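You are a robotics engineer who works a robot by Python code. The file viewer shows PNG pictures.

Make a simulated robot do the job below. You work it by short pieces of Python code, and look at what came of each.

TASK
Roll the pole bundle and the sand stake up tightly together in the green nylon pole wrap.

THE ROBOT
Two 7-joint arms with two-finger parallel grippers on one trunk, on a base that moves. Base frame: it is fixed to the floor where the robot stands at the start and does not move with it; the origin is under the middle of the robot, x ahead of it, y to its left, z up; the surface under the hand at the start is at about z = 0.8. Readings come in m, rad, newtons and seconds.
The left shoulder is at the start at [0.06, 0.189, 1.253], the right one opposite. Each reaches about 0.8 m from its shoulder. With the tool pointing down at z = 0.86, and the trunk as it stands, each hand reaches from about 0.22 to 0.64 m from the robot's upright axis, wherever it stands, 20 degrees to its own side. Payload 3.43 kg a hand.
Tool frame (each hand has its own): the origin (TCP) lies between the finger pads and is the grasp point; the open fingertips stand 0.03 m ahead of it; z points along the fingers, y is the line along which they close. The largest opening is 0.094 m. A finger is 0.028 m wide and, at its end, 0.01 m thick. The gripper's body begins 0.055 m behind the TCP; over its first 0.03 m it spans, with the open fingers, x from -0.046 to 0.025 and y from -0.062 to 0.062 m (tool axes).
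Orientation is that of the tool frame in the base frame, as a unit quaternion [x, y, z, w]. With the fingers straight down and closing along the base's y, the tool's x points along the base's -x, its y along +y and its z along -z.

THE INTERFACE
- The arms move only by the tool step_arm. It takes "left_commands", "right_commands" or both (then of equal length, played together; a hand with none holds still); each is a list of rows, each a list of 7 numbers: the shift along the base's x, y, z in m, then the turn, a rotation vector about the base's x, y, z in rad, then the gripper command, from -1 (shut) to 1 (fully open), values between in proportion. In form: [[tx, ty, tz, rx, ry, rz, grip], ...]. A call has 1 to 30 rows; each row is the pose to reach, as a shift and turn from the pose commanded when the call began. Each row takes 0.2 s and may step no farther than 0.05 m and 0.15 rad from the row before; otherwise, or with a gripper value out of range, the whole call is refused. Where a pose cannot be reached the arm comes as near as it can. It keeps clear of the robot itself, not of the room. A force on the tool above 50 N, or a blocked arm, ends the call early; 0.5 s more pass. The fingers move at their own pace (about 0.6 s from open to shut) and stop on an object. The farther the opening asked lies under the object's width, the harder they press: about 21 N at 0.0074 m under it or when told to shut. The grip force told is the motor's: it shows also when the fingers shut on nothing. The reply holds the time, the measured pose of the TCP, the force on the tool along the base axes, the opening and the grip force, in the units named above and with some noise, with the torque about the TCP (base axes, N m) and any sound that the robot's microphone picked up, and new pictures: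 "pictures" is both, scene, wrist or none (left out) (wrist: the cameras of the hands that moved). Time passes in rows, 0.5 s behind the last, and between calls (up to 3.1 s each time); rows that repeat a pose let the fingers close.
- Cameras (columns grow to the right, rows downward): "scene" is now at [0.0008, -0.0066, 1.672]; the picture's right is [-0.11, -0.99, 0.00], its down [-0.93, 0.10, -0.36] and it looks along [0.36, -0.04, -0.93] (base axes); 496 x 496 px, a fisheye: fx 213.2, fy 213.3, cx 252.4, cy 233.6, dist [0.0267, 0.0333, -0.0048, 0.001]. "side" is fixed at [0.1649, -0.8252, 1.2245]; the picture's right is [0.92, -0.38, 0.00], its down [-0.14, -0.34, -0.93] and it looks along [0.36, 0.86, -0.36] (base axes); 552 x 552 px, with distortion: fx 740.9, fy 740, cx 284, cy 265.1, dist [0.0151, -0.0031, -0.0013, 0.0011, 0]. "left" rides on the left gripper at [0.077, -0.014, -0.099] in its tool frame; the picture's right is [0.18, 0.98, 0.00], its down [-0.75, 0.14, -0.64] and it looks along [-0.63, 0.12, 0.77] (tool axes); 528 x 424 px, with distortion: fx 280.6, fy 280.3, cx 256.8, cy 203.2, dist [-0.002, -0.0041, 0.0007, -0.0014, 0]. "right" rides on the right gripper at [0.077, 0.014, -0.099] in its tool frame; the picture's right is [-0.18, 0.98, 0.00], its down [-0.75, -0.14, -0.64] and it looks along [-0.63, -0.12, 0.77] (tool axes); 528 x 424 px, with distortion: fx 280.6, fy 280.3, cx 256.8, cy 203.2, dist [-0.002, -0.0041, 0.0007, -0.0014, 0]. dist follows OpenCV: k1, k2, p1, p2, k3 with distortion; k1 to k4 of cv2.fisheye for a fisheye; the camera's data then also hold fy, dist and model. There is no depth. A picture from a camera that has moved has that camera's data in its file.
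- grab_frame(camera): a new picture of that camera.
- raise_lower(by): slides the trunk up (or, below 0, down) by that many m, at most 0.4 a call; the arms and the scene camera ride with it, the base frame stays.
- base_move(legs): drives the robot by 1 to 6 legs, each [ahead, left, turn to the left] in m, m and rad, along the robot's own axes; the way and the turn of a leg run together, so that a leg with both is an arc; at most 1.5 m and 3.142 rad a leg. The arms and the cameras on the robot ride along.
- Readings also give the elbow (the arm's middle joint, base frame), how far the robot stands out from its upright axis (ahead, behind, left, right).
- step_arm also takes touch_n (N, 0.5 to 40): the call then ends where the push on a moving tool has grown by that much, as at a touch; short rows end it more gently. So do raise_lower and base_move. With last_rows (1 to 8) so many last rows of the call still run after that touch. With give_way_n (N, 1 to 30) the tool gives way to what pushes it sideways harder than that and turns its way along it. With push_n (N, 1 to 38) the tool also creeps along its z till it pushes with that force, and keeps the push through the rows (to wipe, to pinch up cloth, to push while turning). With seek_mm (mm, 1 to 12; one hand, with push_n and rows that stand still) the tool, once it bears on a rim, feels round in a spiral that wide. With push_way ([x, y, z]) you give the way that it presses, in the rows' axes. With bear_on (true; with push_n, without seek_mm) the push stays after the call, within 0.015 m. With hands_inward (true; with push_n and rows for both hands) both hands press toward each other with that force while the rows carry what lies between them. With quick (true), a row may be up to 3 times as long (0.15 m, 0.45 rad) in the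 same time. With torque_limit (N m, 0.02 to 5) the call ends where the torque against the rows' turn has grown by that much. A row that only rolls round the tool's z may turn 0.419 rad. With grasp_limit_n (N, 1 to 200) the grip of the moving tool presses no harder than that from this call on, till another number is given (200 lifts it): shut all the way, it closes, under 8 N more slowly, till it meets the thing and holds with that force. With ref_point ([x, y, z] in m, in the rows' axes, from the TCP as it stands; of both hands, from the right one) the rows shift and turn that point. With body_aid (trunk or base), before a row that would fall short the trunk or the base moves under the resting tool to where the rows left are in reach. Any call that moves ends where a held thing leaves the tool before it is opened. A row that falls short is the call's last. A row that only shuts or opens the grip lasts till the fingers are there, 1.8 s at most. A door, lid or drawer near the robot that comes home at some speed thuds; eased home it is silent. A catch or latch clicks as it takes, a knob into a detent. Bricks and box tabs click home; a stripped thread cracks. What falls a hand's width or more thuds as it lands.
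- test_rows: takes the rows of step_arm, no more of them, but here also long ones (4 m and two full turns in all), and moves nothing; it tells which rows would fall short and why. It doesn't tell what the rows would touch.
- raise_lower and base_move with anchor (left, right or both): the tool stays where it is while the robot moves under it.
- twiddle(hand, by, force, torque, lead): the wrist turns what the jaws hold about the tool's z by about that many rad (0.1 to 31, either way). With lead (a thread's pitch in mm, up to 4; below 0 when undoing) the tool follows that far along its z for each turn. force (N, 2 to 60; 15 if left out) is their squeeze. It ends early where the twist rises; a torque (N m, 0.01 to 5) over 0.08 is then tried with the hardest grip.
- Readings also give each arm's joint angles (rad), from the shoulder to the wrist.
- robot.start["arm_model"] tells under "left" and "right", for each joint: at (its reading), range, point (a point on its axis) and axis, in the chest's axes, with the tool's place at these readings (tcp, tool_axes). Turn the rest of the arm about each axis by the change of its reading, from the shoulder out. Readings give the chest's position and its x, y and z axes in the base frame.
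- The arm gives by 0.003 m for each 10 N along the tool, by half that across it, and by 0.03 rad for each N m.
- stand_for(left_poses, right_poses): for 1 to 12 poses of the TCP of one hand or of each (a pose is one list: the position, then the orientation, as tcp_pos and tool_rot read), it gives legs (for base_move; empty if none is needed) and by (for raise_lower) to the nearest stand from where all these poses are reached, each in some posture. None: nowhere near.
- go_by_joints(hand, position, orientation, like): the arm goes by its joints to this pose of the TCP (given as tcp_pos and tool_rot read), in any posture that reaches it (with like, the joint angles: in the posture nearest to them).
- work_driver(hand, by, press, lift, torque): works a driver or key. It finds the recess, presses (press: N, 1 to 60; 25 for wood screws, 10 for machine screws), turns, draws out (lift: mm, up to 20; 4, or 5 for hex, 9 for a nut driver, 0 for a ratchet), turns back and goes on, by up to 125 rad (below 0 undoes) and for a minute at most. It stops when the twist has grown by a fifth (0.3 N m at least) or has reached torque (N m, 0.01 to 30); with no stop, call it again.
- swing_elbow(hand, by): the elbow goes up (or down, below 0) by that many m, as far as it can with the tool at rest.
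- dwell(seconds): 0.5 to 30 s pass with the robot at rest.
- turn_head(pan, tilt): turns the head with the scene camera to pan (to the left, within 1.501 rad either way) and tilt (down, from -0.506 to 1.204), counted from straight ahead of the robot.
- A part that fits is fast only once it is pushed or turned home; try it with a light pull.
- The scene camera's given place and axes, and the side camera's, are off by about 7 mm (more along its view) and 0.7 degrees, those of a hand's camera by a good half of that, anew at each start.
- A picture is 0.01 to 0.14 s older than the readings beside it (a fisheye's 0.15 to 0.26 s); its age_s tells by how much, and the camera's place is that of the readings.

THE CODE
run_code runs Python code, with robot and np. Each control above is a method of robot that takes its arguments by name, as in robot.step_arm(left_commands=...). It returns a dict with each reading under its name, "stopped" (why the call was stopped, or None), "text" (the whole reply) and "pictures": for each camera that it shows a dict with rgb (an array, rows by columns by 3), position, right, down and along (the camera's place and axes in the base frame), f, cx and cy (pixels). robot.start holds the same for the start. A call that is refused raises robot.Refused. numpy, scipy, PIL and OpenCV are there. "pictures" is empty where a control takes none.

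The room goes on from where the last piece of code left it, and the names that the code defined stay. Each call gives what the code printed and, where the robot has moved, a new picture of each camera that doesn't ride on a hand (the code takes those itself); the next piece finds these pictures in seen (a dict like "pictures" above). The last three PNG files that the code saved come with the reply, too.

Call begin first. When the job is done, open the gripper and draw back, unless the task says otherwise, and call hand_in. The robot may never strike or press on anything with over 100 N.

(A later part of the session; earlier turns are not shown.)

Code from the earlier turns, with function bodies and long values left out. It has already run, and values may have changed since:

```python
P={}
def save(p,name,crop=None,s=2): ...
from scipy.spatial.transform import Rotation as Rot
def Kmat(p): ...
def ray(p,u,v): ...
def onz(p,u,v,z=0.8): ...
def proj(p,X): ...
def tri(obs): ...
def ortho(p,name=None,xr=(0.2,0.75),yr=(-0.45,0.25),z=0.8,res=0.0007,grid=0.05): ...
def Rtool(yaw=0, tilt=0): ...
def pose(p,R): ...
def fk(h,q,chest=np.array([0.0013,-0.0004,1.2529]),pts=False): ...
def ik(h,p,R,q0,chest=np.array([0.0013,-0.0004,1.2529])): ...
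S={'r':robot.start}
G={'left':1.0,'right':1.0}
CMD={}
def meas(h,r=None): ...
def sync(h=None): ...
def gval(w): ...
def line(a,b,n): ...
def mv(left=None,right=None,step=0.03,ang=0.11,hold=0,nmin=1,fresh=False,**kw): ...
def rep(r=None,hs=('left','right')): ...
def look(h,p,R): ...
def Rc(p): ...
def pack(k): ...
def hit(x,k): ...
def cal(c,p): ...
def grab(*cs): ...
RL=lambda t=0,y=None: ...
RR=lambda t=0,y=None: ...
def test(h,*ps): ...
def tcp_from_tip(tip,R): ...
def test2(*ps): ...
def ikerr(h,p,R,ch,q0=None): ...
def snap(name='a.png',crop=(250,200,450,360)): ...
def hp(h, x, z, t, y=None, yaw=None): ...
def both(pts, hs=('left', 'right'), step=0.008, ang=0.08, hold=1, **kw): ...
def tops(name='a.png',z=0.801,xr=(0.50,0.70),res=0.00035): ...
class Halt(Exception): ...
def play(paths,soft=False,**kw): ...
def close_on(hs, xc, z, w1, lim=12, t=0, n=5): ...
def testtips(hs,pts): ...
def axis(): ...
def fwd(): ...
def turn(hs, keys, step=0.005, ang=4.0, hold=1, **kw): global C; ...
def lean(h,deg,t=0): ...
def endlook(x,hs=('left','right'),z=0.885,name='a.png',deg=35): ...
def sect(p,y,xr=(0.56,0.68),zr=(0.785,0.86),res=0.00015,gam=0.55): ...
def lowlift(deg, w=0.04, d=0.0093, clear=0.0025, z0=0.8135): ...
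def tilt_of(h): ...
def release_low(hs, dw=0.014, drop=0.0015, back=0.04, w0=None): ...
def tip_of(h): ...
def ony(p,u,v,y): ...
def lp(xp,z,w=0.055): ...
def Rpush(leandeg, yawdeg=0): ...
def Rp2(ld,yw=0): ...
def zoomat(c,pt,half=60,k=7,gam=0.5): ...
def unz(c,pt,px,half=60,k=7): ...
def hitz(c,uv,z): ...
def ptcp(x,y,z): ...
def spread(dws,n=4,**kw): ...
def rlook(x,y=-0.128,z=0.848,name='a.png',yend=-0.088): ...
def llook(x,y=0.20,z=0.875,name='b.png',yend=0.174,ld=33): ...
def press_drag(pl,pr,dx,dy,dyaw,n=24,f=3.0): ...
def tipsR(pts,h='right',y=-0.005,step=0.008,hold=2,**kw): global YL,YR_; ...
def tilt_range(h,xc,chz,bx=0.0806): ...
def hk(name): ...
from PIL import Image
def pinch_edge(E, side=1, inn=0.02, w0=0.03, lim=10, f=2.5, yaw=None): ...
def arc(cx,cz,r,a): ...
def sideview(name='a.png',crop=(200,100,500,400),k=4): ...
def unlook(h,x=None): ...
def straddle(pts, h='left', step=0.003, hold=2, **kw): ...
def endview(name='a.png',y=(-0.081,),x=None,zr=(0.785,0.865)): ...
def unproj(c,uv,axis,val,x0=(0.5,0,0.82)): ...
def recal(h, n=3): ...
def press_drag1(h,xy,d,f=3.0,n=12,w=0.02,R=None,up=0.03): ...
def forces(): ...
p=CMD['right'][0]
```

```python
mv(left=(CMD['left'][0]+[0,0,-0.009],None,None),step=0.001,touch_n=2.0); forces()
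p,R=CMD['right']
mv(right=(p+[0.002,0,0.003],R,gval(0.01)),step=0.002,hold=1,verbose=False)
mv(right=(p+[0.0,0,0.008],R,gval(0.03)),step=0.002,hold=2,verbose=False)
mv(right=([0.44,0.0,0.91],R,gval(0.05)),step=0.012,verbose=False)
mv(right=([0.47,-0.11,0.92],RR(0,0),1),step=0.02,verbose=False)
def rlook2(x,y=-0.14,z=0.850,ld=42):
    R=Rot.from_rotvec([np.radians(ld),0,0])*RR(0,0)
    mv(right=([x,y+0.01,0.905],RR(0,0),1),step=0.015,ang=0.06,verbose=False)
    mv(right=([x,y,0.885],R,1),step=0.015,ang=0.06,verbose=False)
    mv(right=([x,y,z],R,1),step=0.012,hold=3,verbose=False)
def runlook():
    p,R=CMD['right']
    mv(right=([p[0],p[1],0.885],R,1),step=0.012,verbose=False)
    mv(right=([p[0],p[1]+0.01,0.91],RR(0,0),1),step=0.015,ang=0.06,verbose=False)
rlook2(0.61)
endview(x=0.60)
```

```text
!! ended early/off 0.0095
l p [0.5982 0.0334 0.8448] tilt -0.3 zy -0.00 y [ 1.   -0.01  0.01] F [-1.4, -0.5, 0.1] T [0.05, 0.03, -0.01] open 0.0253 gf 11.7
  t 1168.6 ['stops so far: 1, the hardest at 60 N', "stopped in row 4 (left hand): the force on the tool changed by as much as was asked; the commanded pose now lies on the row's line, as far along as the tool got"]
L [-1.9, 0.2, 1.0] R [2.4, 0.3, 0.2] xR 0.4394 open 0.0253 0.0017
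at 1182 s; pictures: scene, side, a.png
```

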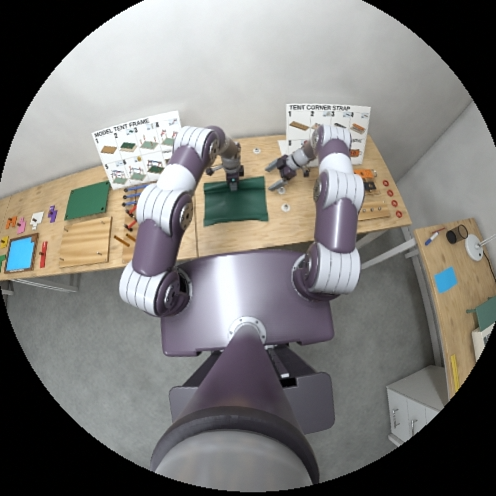

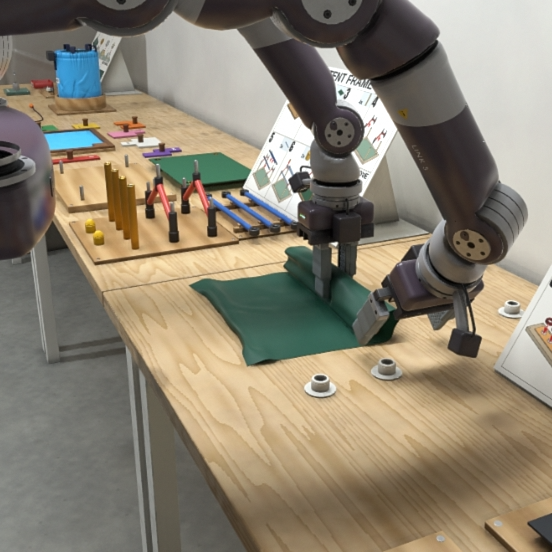

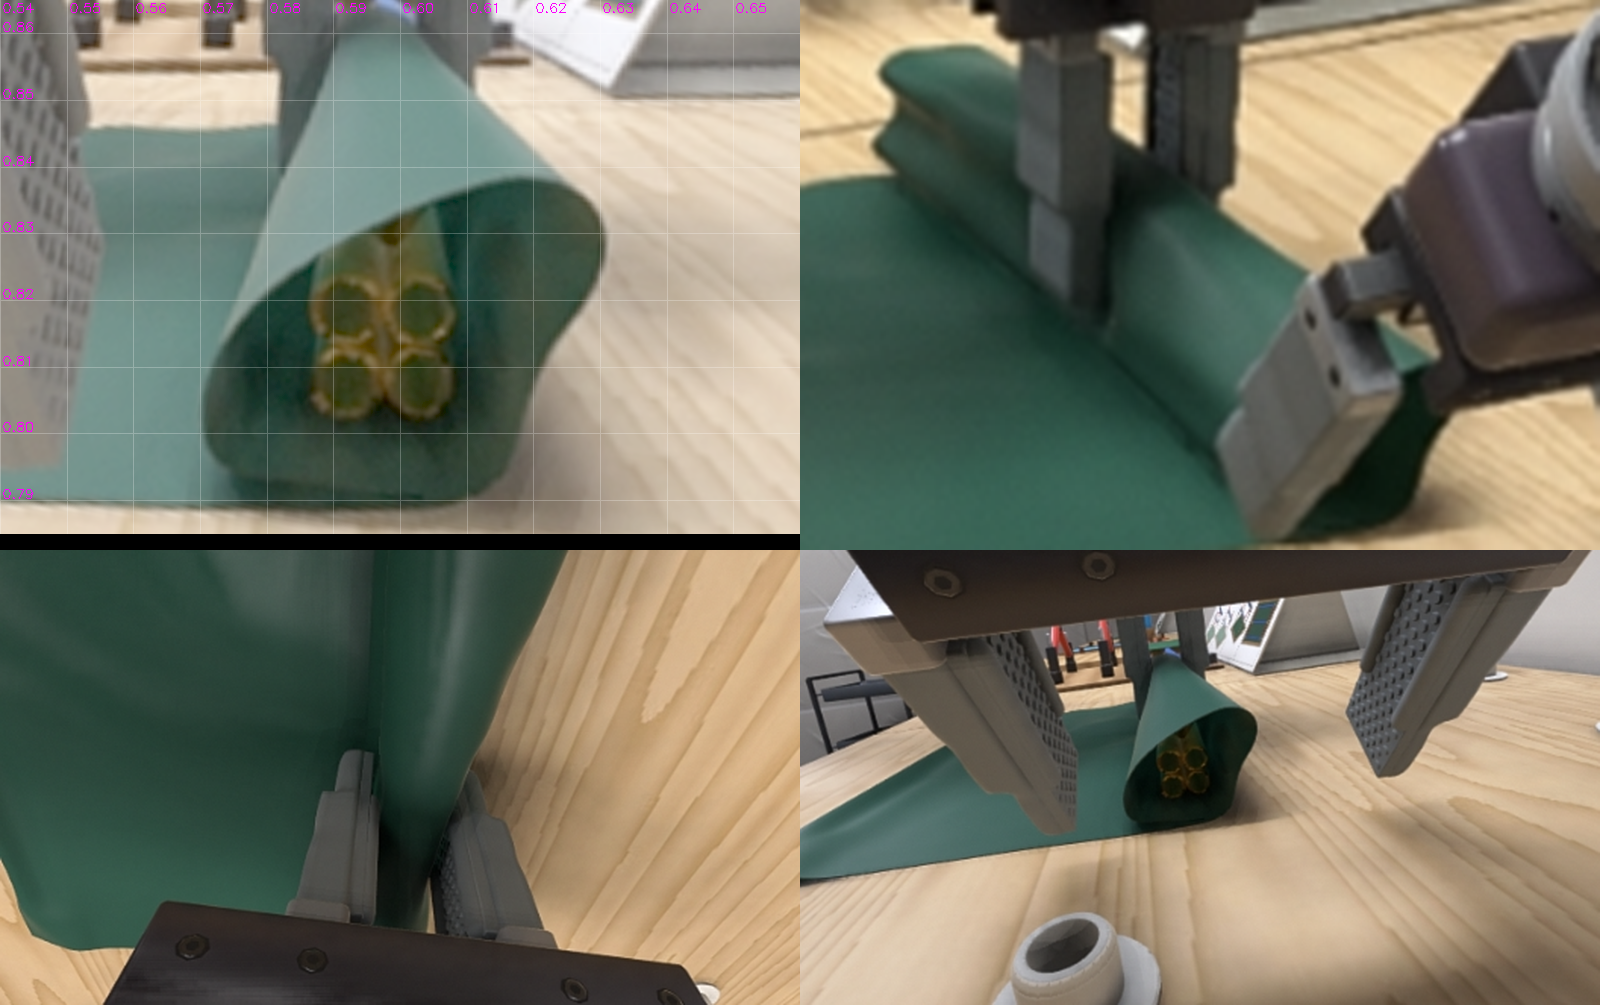

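```python
grab('right','left')
print(P['right']['position'], S['r']['left_tcp_pos'], S['r']['left_ft_force'])
a=sect(P['right'],0.019,xr=(0.55,0.65),zr=(0.79,0.87),res=0.000125); b=sect(P['right'],-0.103,xr=(0.55,0.65),zr=(0.79,0.87),res=0.000125)
Image.fromarray(np.hstack([a,b])).save('a.png')
Image.fromarray((255*(P['left']['rgb']/255.)**0.6).astype(np.uint8)).resize((1056,848),Image.LANCZOS).save('b.png')
```

```text
[ 0.5927 -0.2533  0.878 ] [0.5996, 0.0325, 0.8446] [-0.2, -0.7, 2.3]
at 1182 s; pictures: a.png, b.png
```

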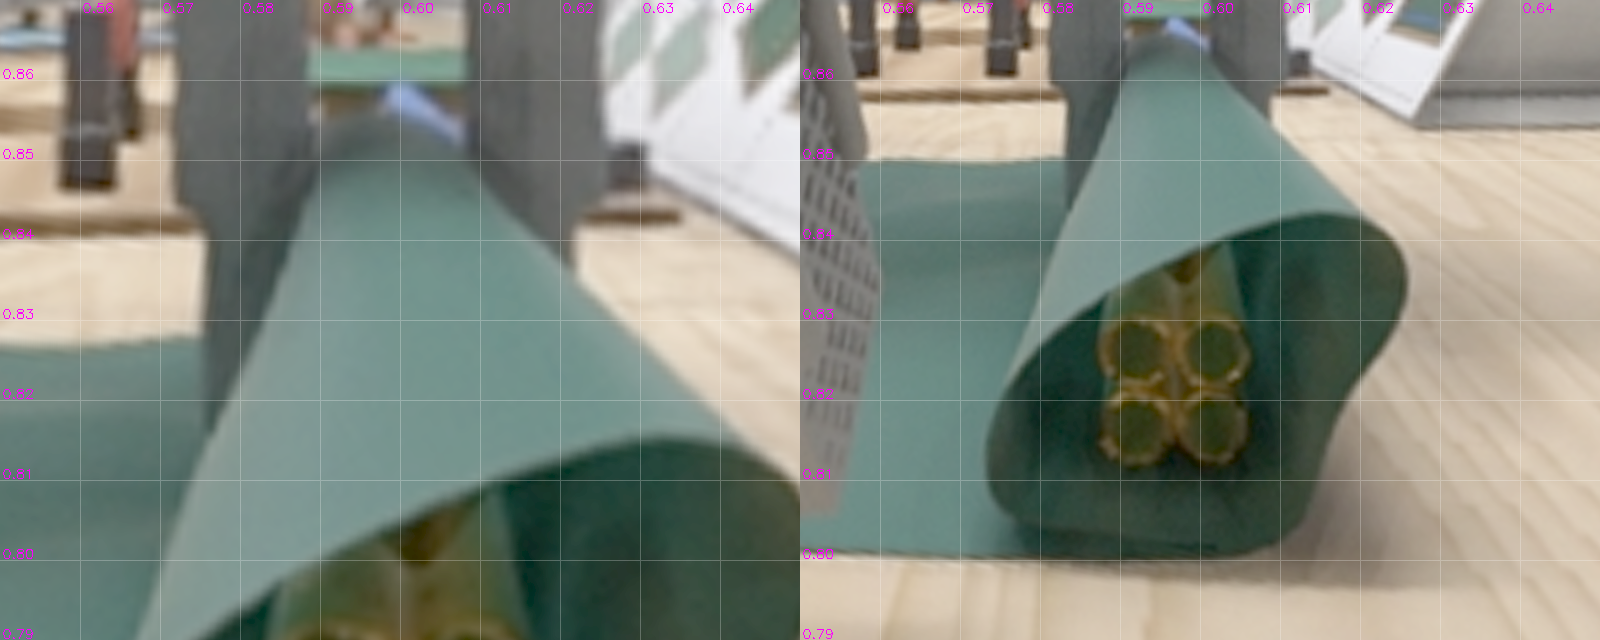

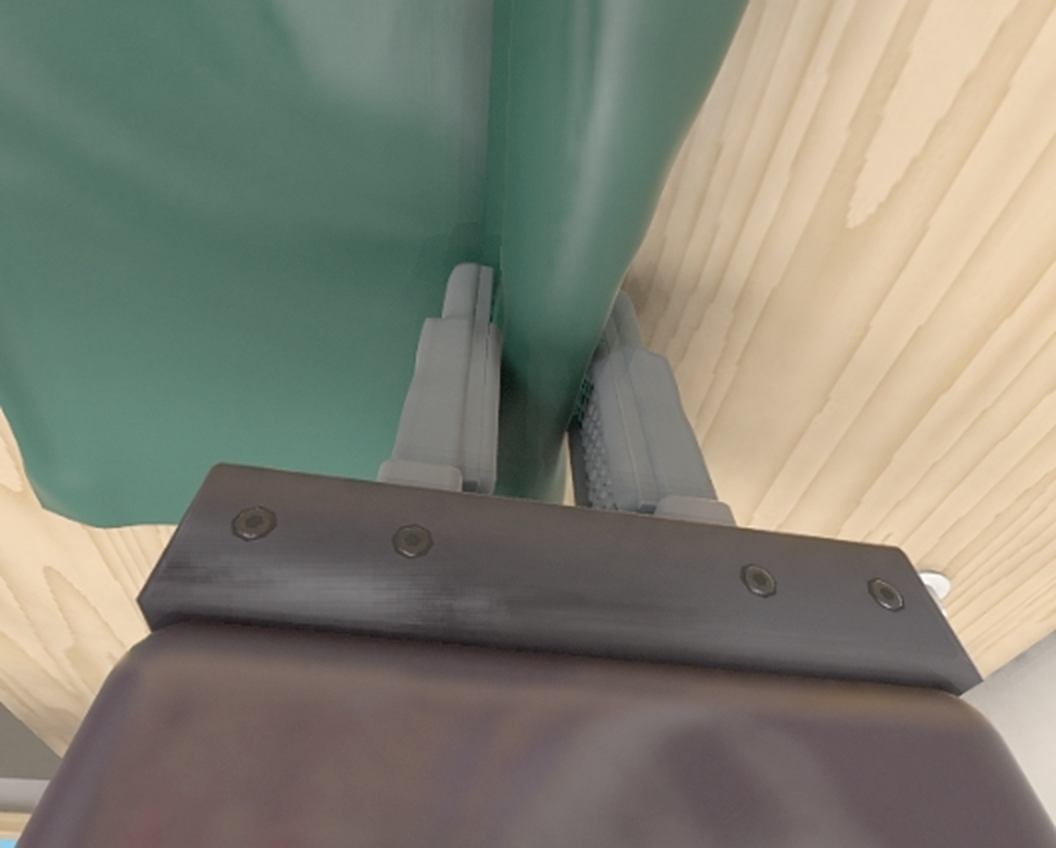

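```python
recal('left',2)
XC=0.599; YL=0.033; YAW=-0.9
z=0.8146
straddle([(-13,13,z),(-15,15,z),(-27,19,z)],step=0.003,hold=2,verbose=False)
endview('a.png',x=0.60)
straddle([(-27,19,0.8045),(-14,17,0.8045)],step=0.0015,hold=2)
endview('b.png',x=0.60)
```

```text
left bookkeeping off by [ 0.0014 -0.0009 -0.0002] [ 0.   -0.   -0.16]
l p [0.5988 0.0344 0.834 ] tilt 0.3 zy 0.00 y [ 1.   -0.01 -0.01] F [0.5, 0.1, -0.4] T [0.01, 0.02, 0.03] open 0.0306 gf 0.5
  t 1188.0 ['stops so far: 1, the hardest at 60 N']
at 1188 s; pictures: scene, side, a.png, b.png
```

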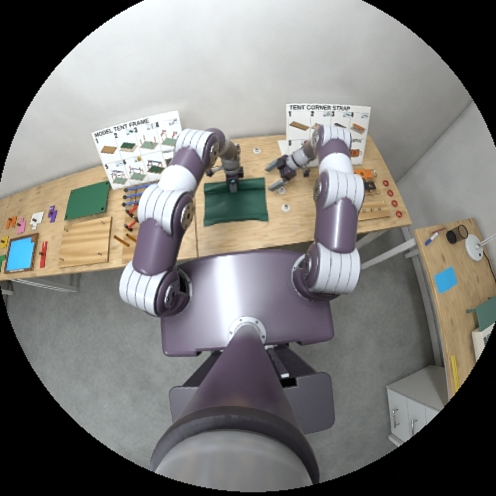

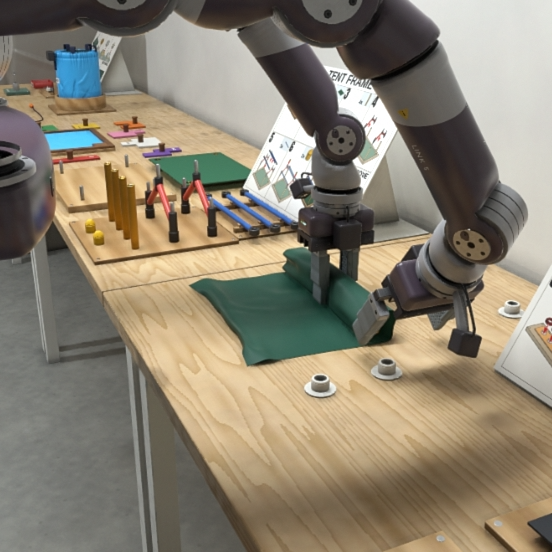

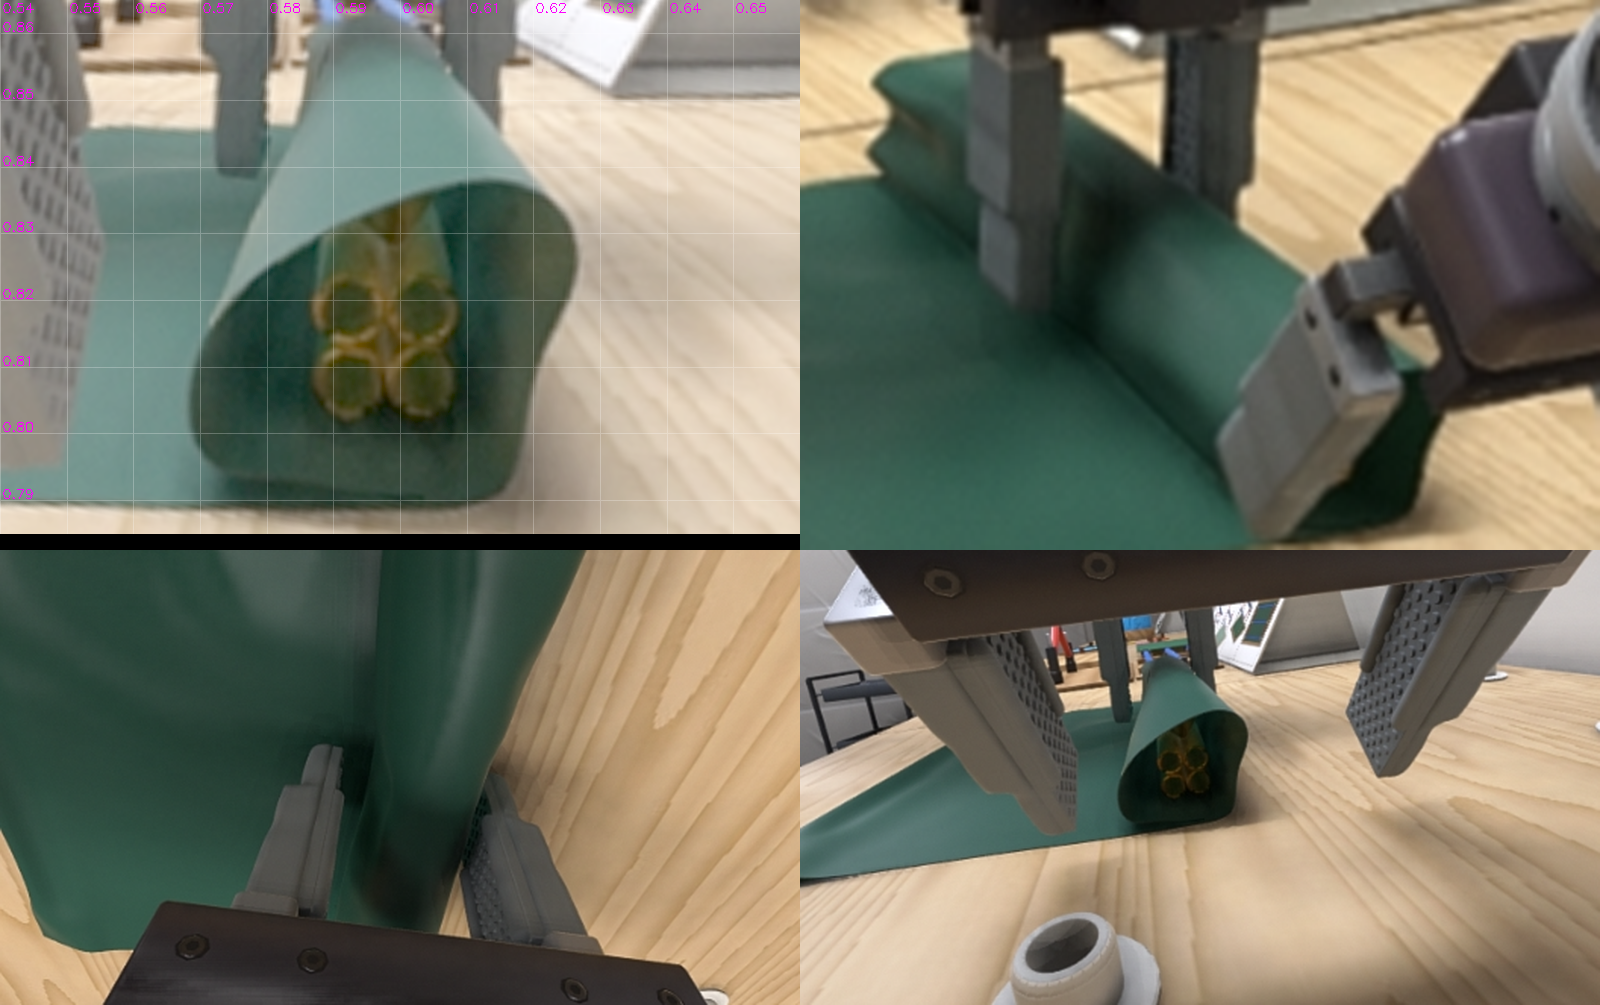

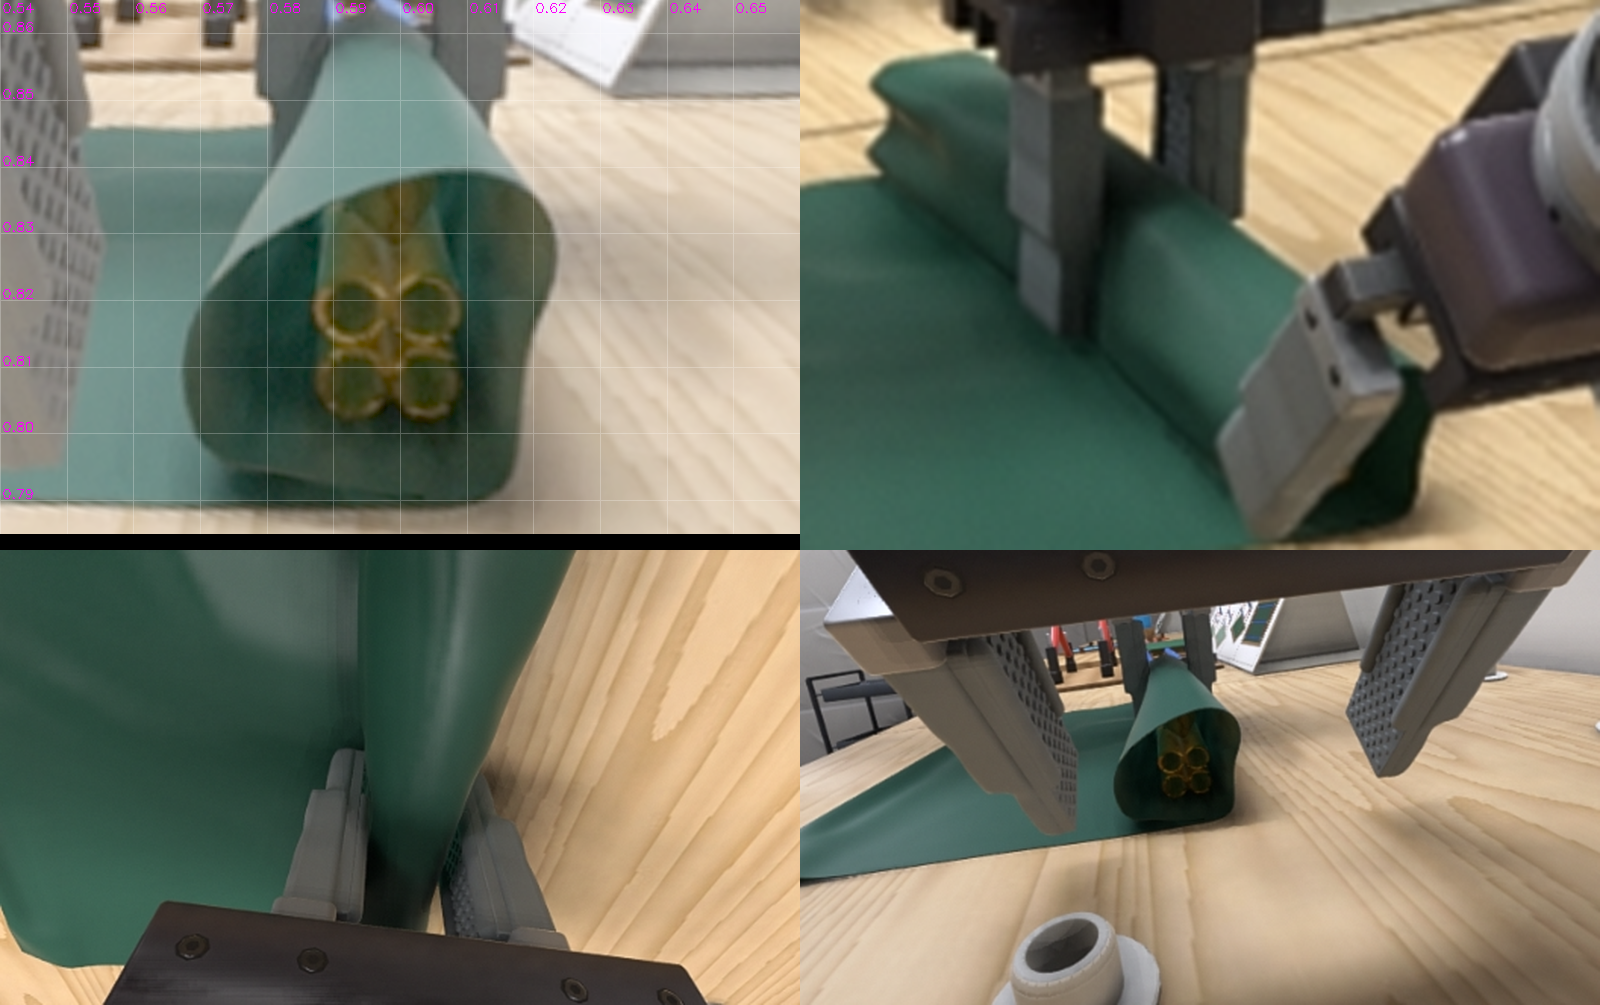

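```python
runlook()
mv(right=([0.46,-0.10,0.92],RR(0,0),1),step=0.02,verbose=False)
R0=Rtool(0,0); print(R0.as_matrix().round(2))
test('right',([0.45,-0.08,0.92],R0),([0.462,0.03,0.90],R0),([0.462,0.03,0.83],R0),([0.42,0.03,0.83],R0))
```

```text
[[-1.  0.  0.]
 [ 0.  1.  0.]
 [ 0.  0. -1.]]
every row is in reach
at 1194 s; pictures: scene, side
```

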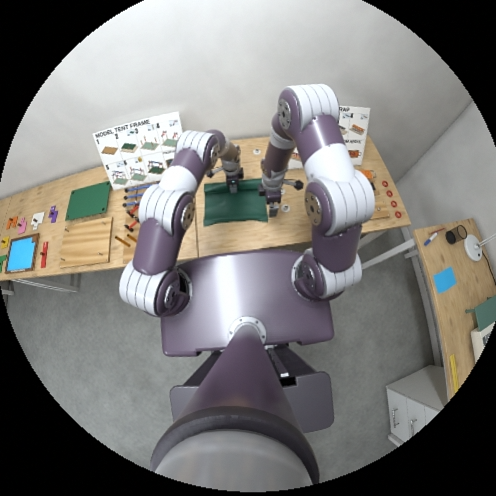

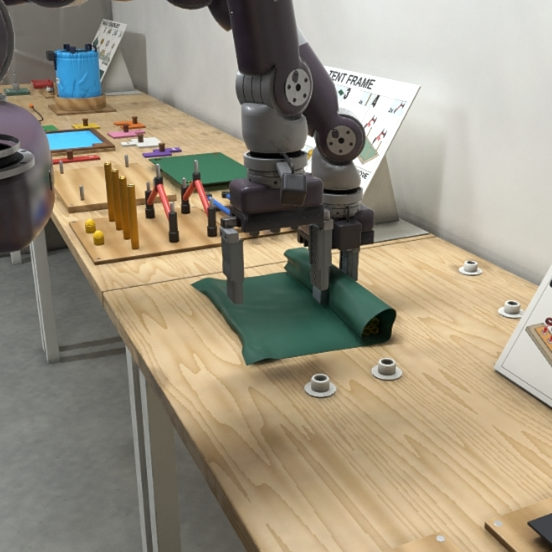

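```python
mv(right=([0.45,-0.08,0.92],R0,1),step=0.02,ang=0.12,verbose=False)
mv(right=([0.468,0.031,0.89],R0,1),step=0.015,hold=1,verbose=False)
mv(right=([0.468,0.031,0.842],R0,1),step=0.008,hold=2,verbose=False)
mv(right=([0.468,0.031,0.8325],R0,1),step=0.003,hold=1,verbose=False)
play({'right':[(CMD['right'][0],R0,1)]*5},push_n=4)
def snap2(name='a.png',crop=(170,200,450,400),gam=0.7):
    grab('left','right','side'); g=lambda a:(255*(a/255.)**gam).astype(np.uint8)
    a=Image.fromarray(g(np.hstack([P['left']['rgb'][:300],P['right']['rgb'][:300]]))).resize((1584,450),Image.LANCZOS)
    s=Image.fromarray(g(P['side']['rgb'])).crop(crop); s=s.resize((int(s.width*700/s.height),700),Image.LANCZOS)
    im=Image.new('RGB',(1584,1150)); im.paste(a,(0,0)); im.paste(s,(0,450)); im.save(name)
snap2(crop=(170,230,450,380))
```

```text
r p [0.4682 0.0318 0.831 ] tilt 2.3 zy 0.00 y [0. 1. 0.] F [-0.7, -1.8, 4.7] T [0.04, -0.04, -0.02] open 0.0938 gf 0.0
  t 1204.3 ['stops so far: 1, the hardest at 60 N']
at 1204 s; pictures: scene, side, a.png
```

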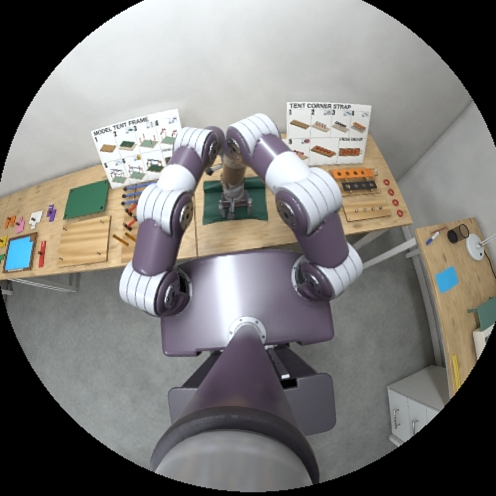

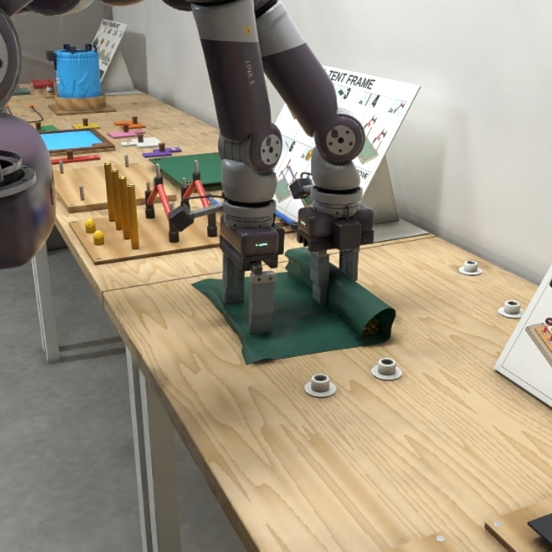

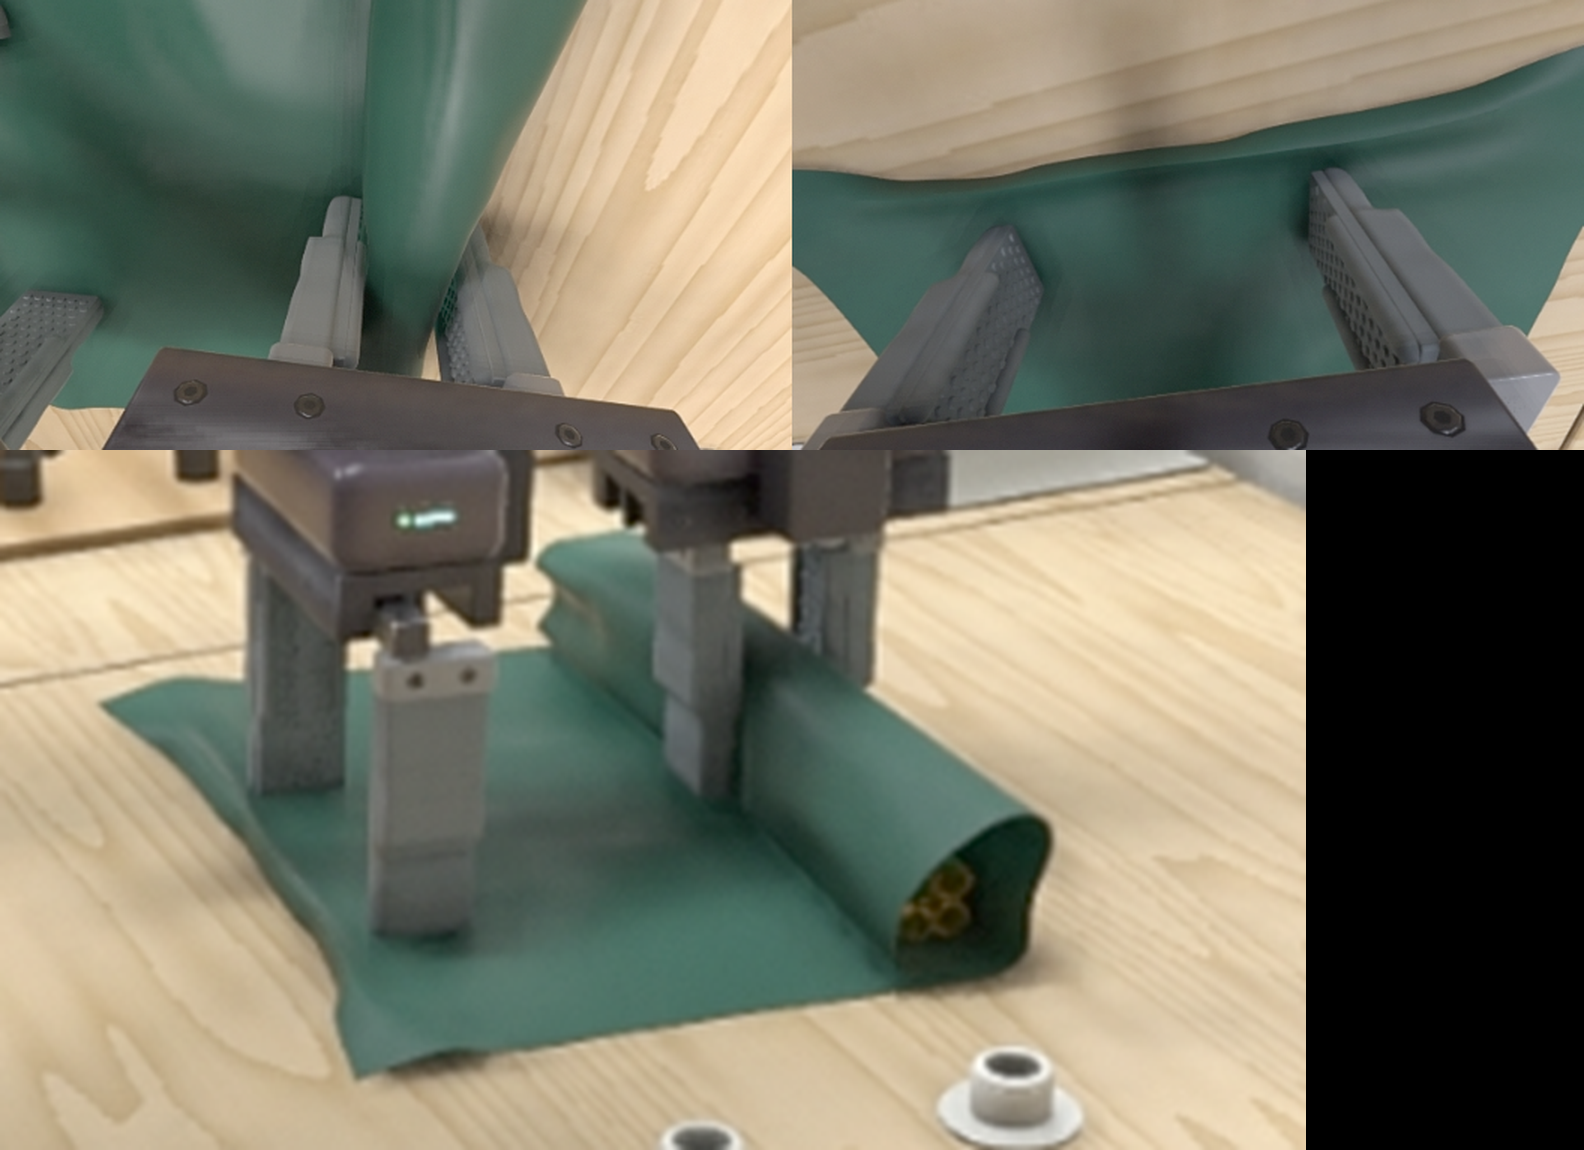

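```python
def drag(h,d,n=6,f=4,dyaw=0):
    p0,R=CMD[h]
    play({h:[(p0+np.array([*d,0])*min(k/n,1),Rot.from_rotvec([0,0,np.radians(dyaw)*min(k/n,1)])*R,G[h]) for k in range(1,n+3)]},push_n=f)
    o='left' if h=='right' else 'right'; print(o,'F',S['r'][o+'_ft_force'],S['r'][o+'_wrist_torque'],S['r'][o+'_opening'])
drag('right',(-0.008,0))
snap2(crop=(170,230,450,380))
```

```text
r p [0.4602 0.0311 0.8315] tilt 2.3 zy 0.00 y [0. 1. 0.] F [0.9, -1.1, 5.5] T [0.06, -0.08, -0.04] open 0.0939 gf 0.0
  t 1206.1 ['stops so far: 1, the hardest at 60 N']
left F [-0.9, 0.1, -0.2] [-0.02, 0.02, -0.01] 0.0306
at 1206 s; pictures: scene, side, a.png
```

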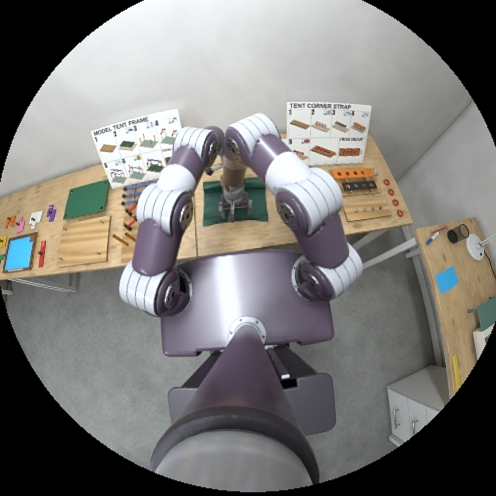

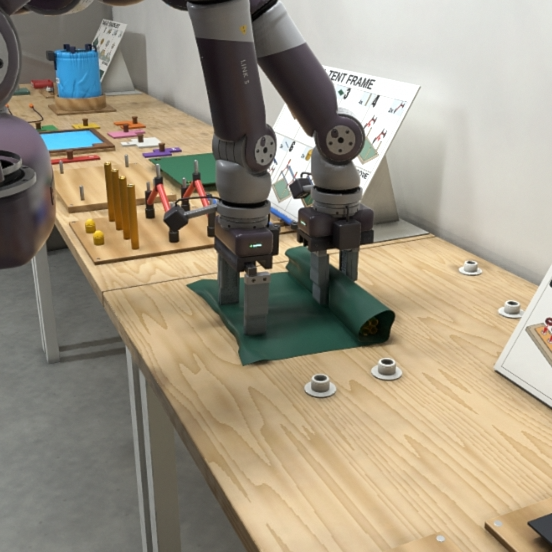

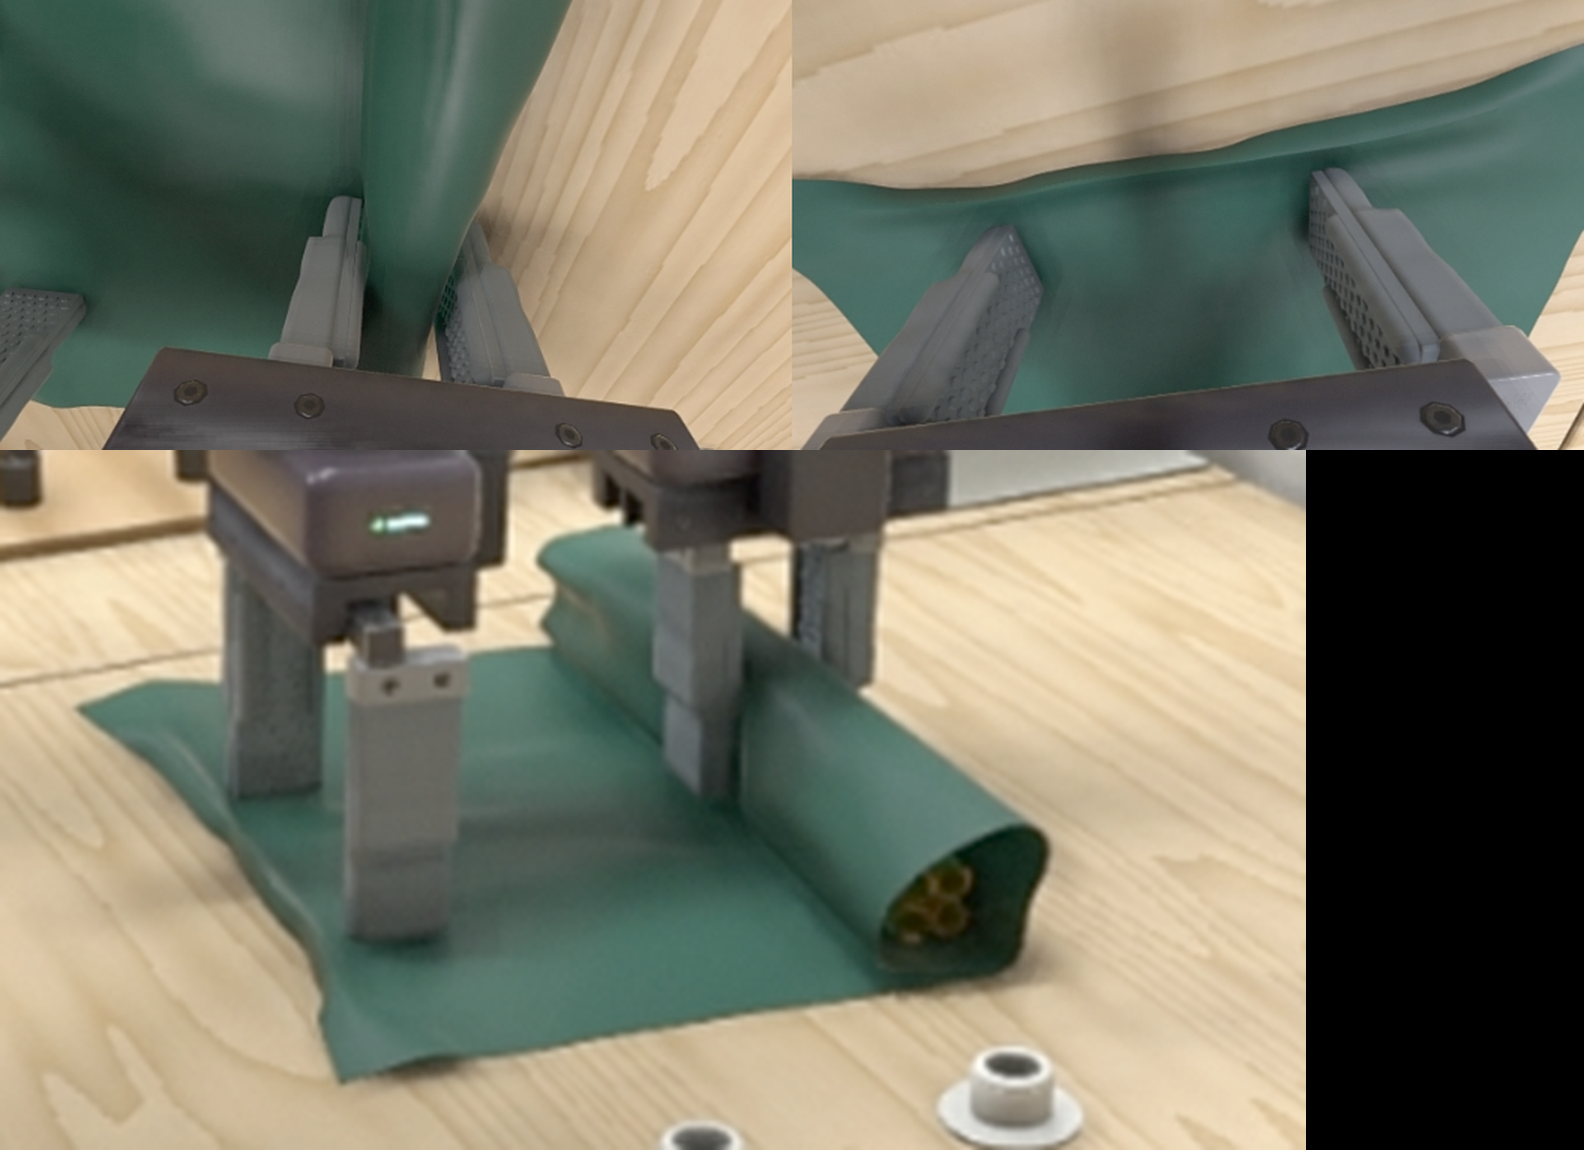

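```python
def sidez(pt=(0.598,-0.09,0.82),half=32,k=10,gam=0.55):
    u,v=proj(P['side'],np.array([pt]))[0].astype(int)
    return np.array(Image.fromarray((255*(P['side']['rgb']/255.)**gam).astype(np.uint8)).crop((u-half,v-half,u+half,v+half)).resize((2*half*k,2*half*k),Image.LANCZOS))
z0=sidez()
drag('right',(-0.008,0))
snap2(crop=(170,230,450,380))
Image.fromarray(np.hstack([z0,sidez()])).save('b.png')
```

```text
r p [0.4523 0.0317 0.8317] tilt 2.4 zy 0.00 y [0. 1. 0.] F [1.6, 0.1, 2.6] T [0.09, -0.05, 0.01] open 0.0939 gf 0.2
  t 1207.9 ['stops so far: 1, the hardest at 60 N']
left F [-0.6, -0.1, -0.3] [0.01, -0.01, 0.0] 0.0306
at 1208 s; pictures: scene, side, a.png, b.png
```

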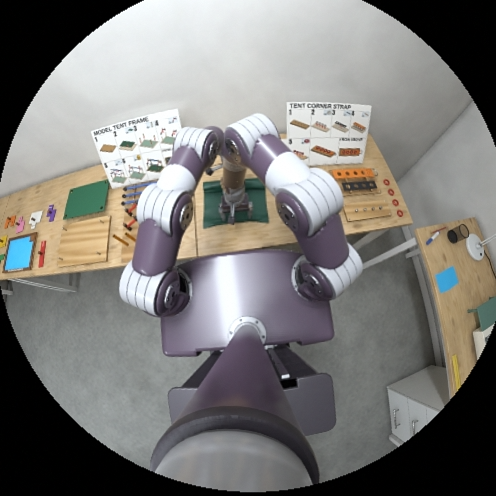

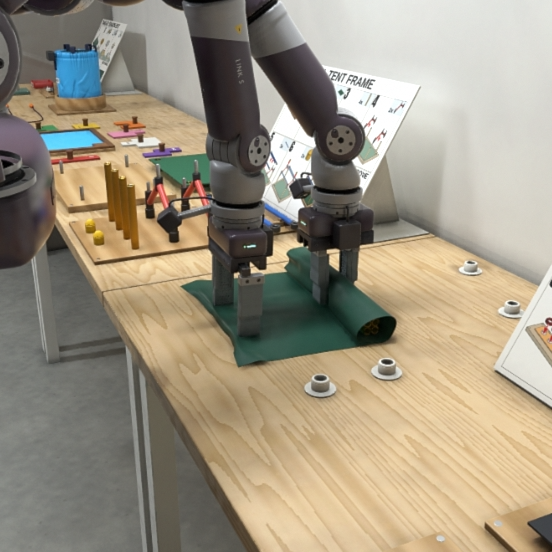

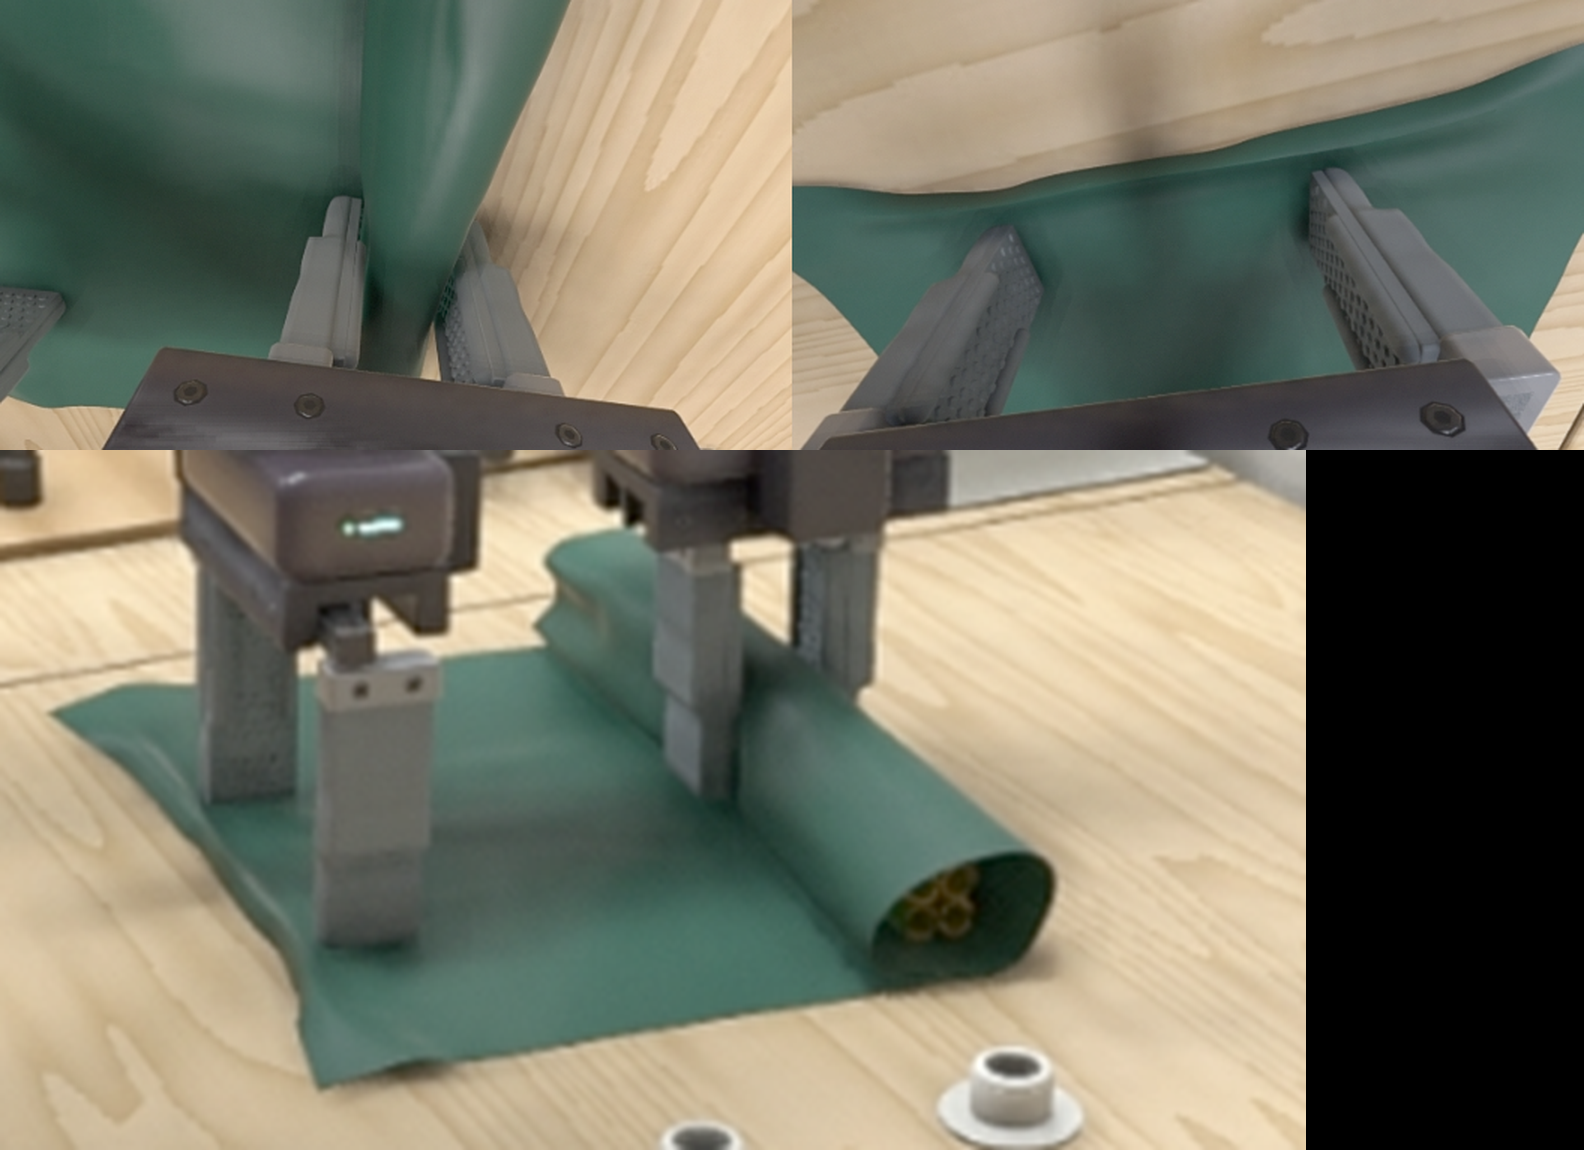

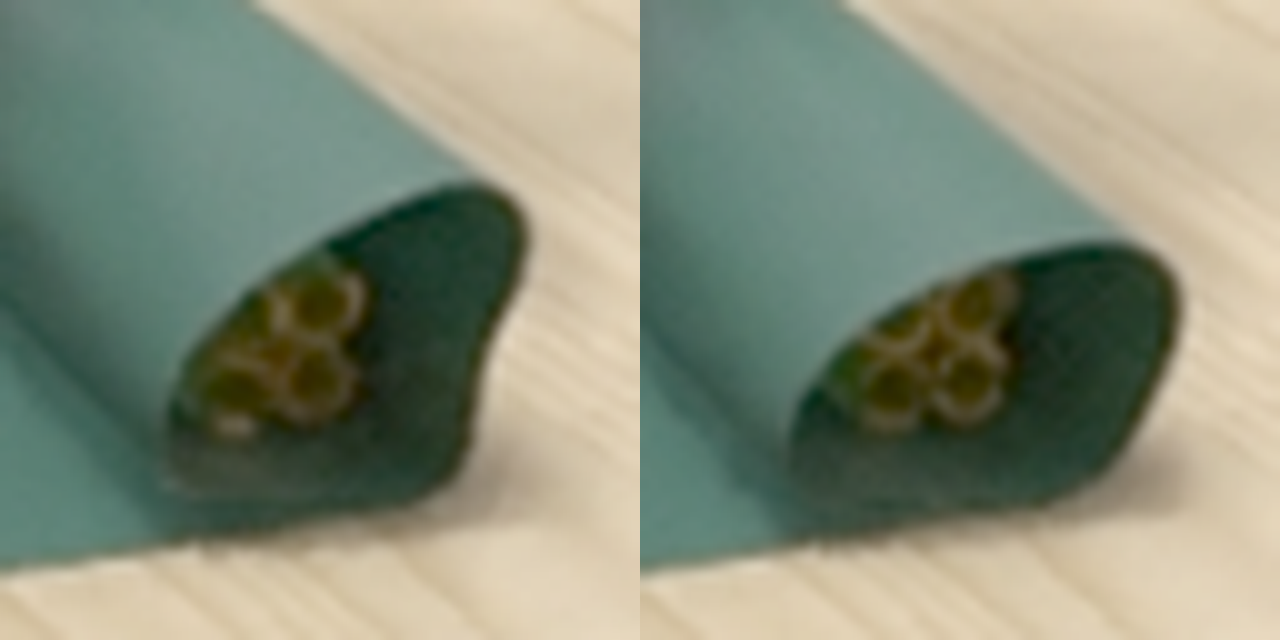

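```python
z0=sidez()
drag('right',(-0.006,0),n=5)
snap2(crop=(170,230,450,380))
Image.fromarray(np.hstack([z0,sidez()])).save('b.png')
```

```text
r p [0.4465 0.032  0.8306] tilt 2.3 zy 0.00 y [-0.  1.  0.] F [1.3, 0.2, 3.0] T [0.02, -0.09, -0.01] open 0.0939 gf 0.0
  t 1209.5 ['stops so far: 1, the hardest at 60 N']
left F [-0.1, 0.5, 0.5] [0.0, 0.0, 0.03] 0.031
at 1210 s; pictures: scene, side, a.png, b.png
```

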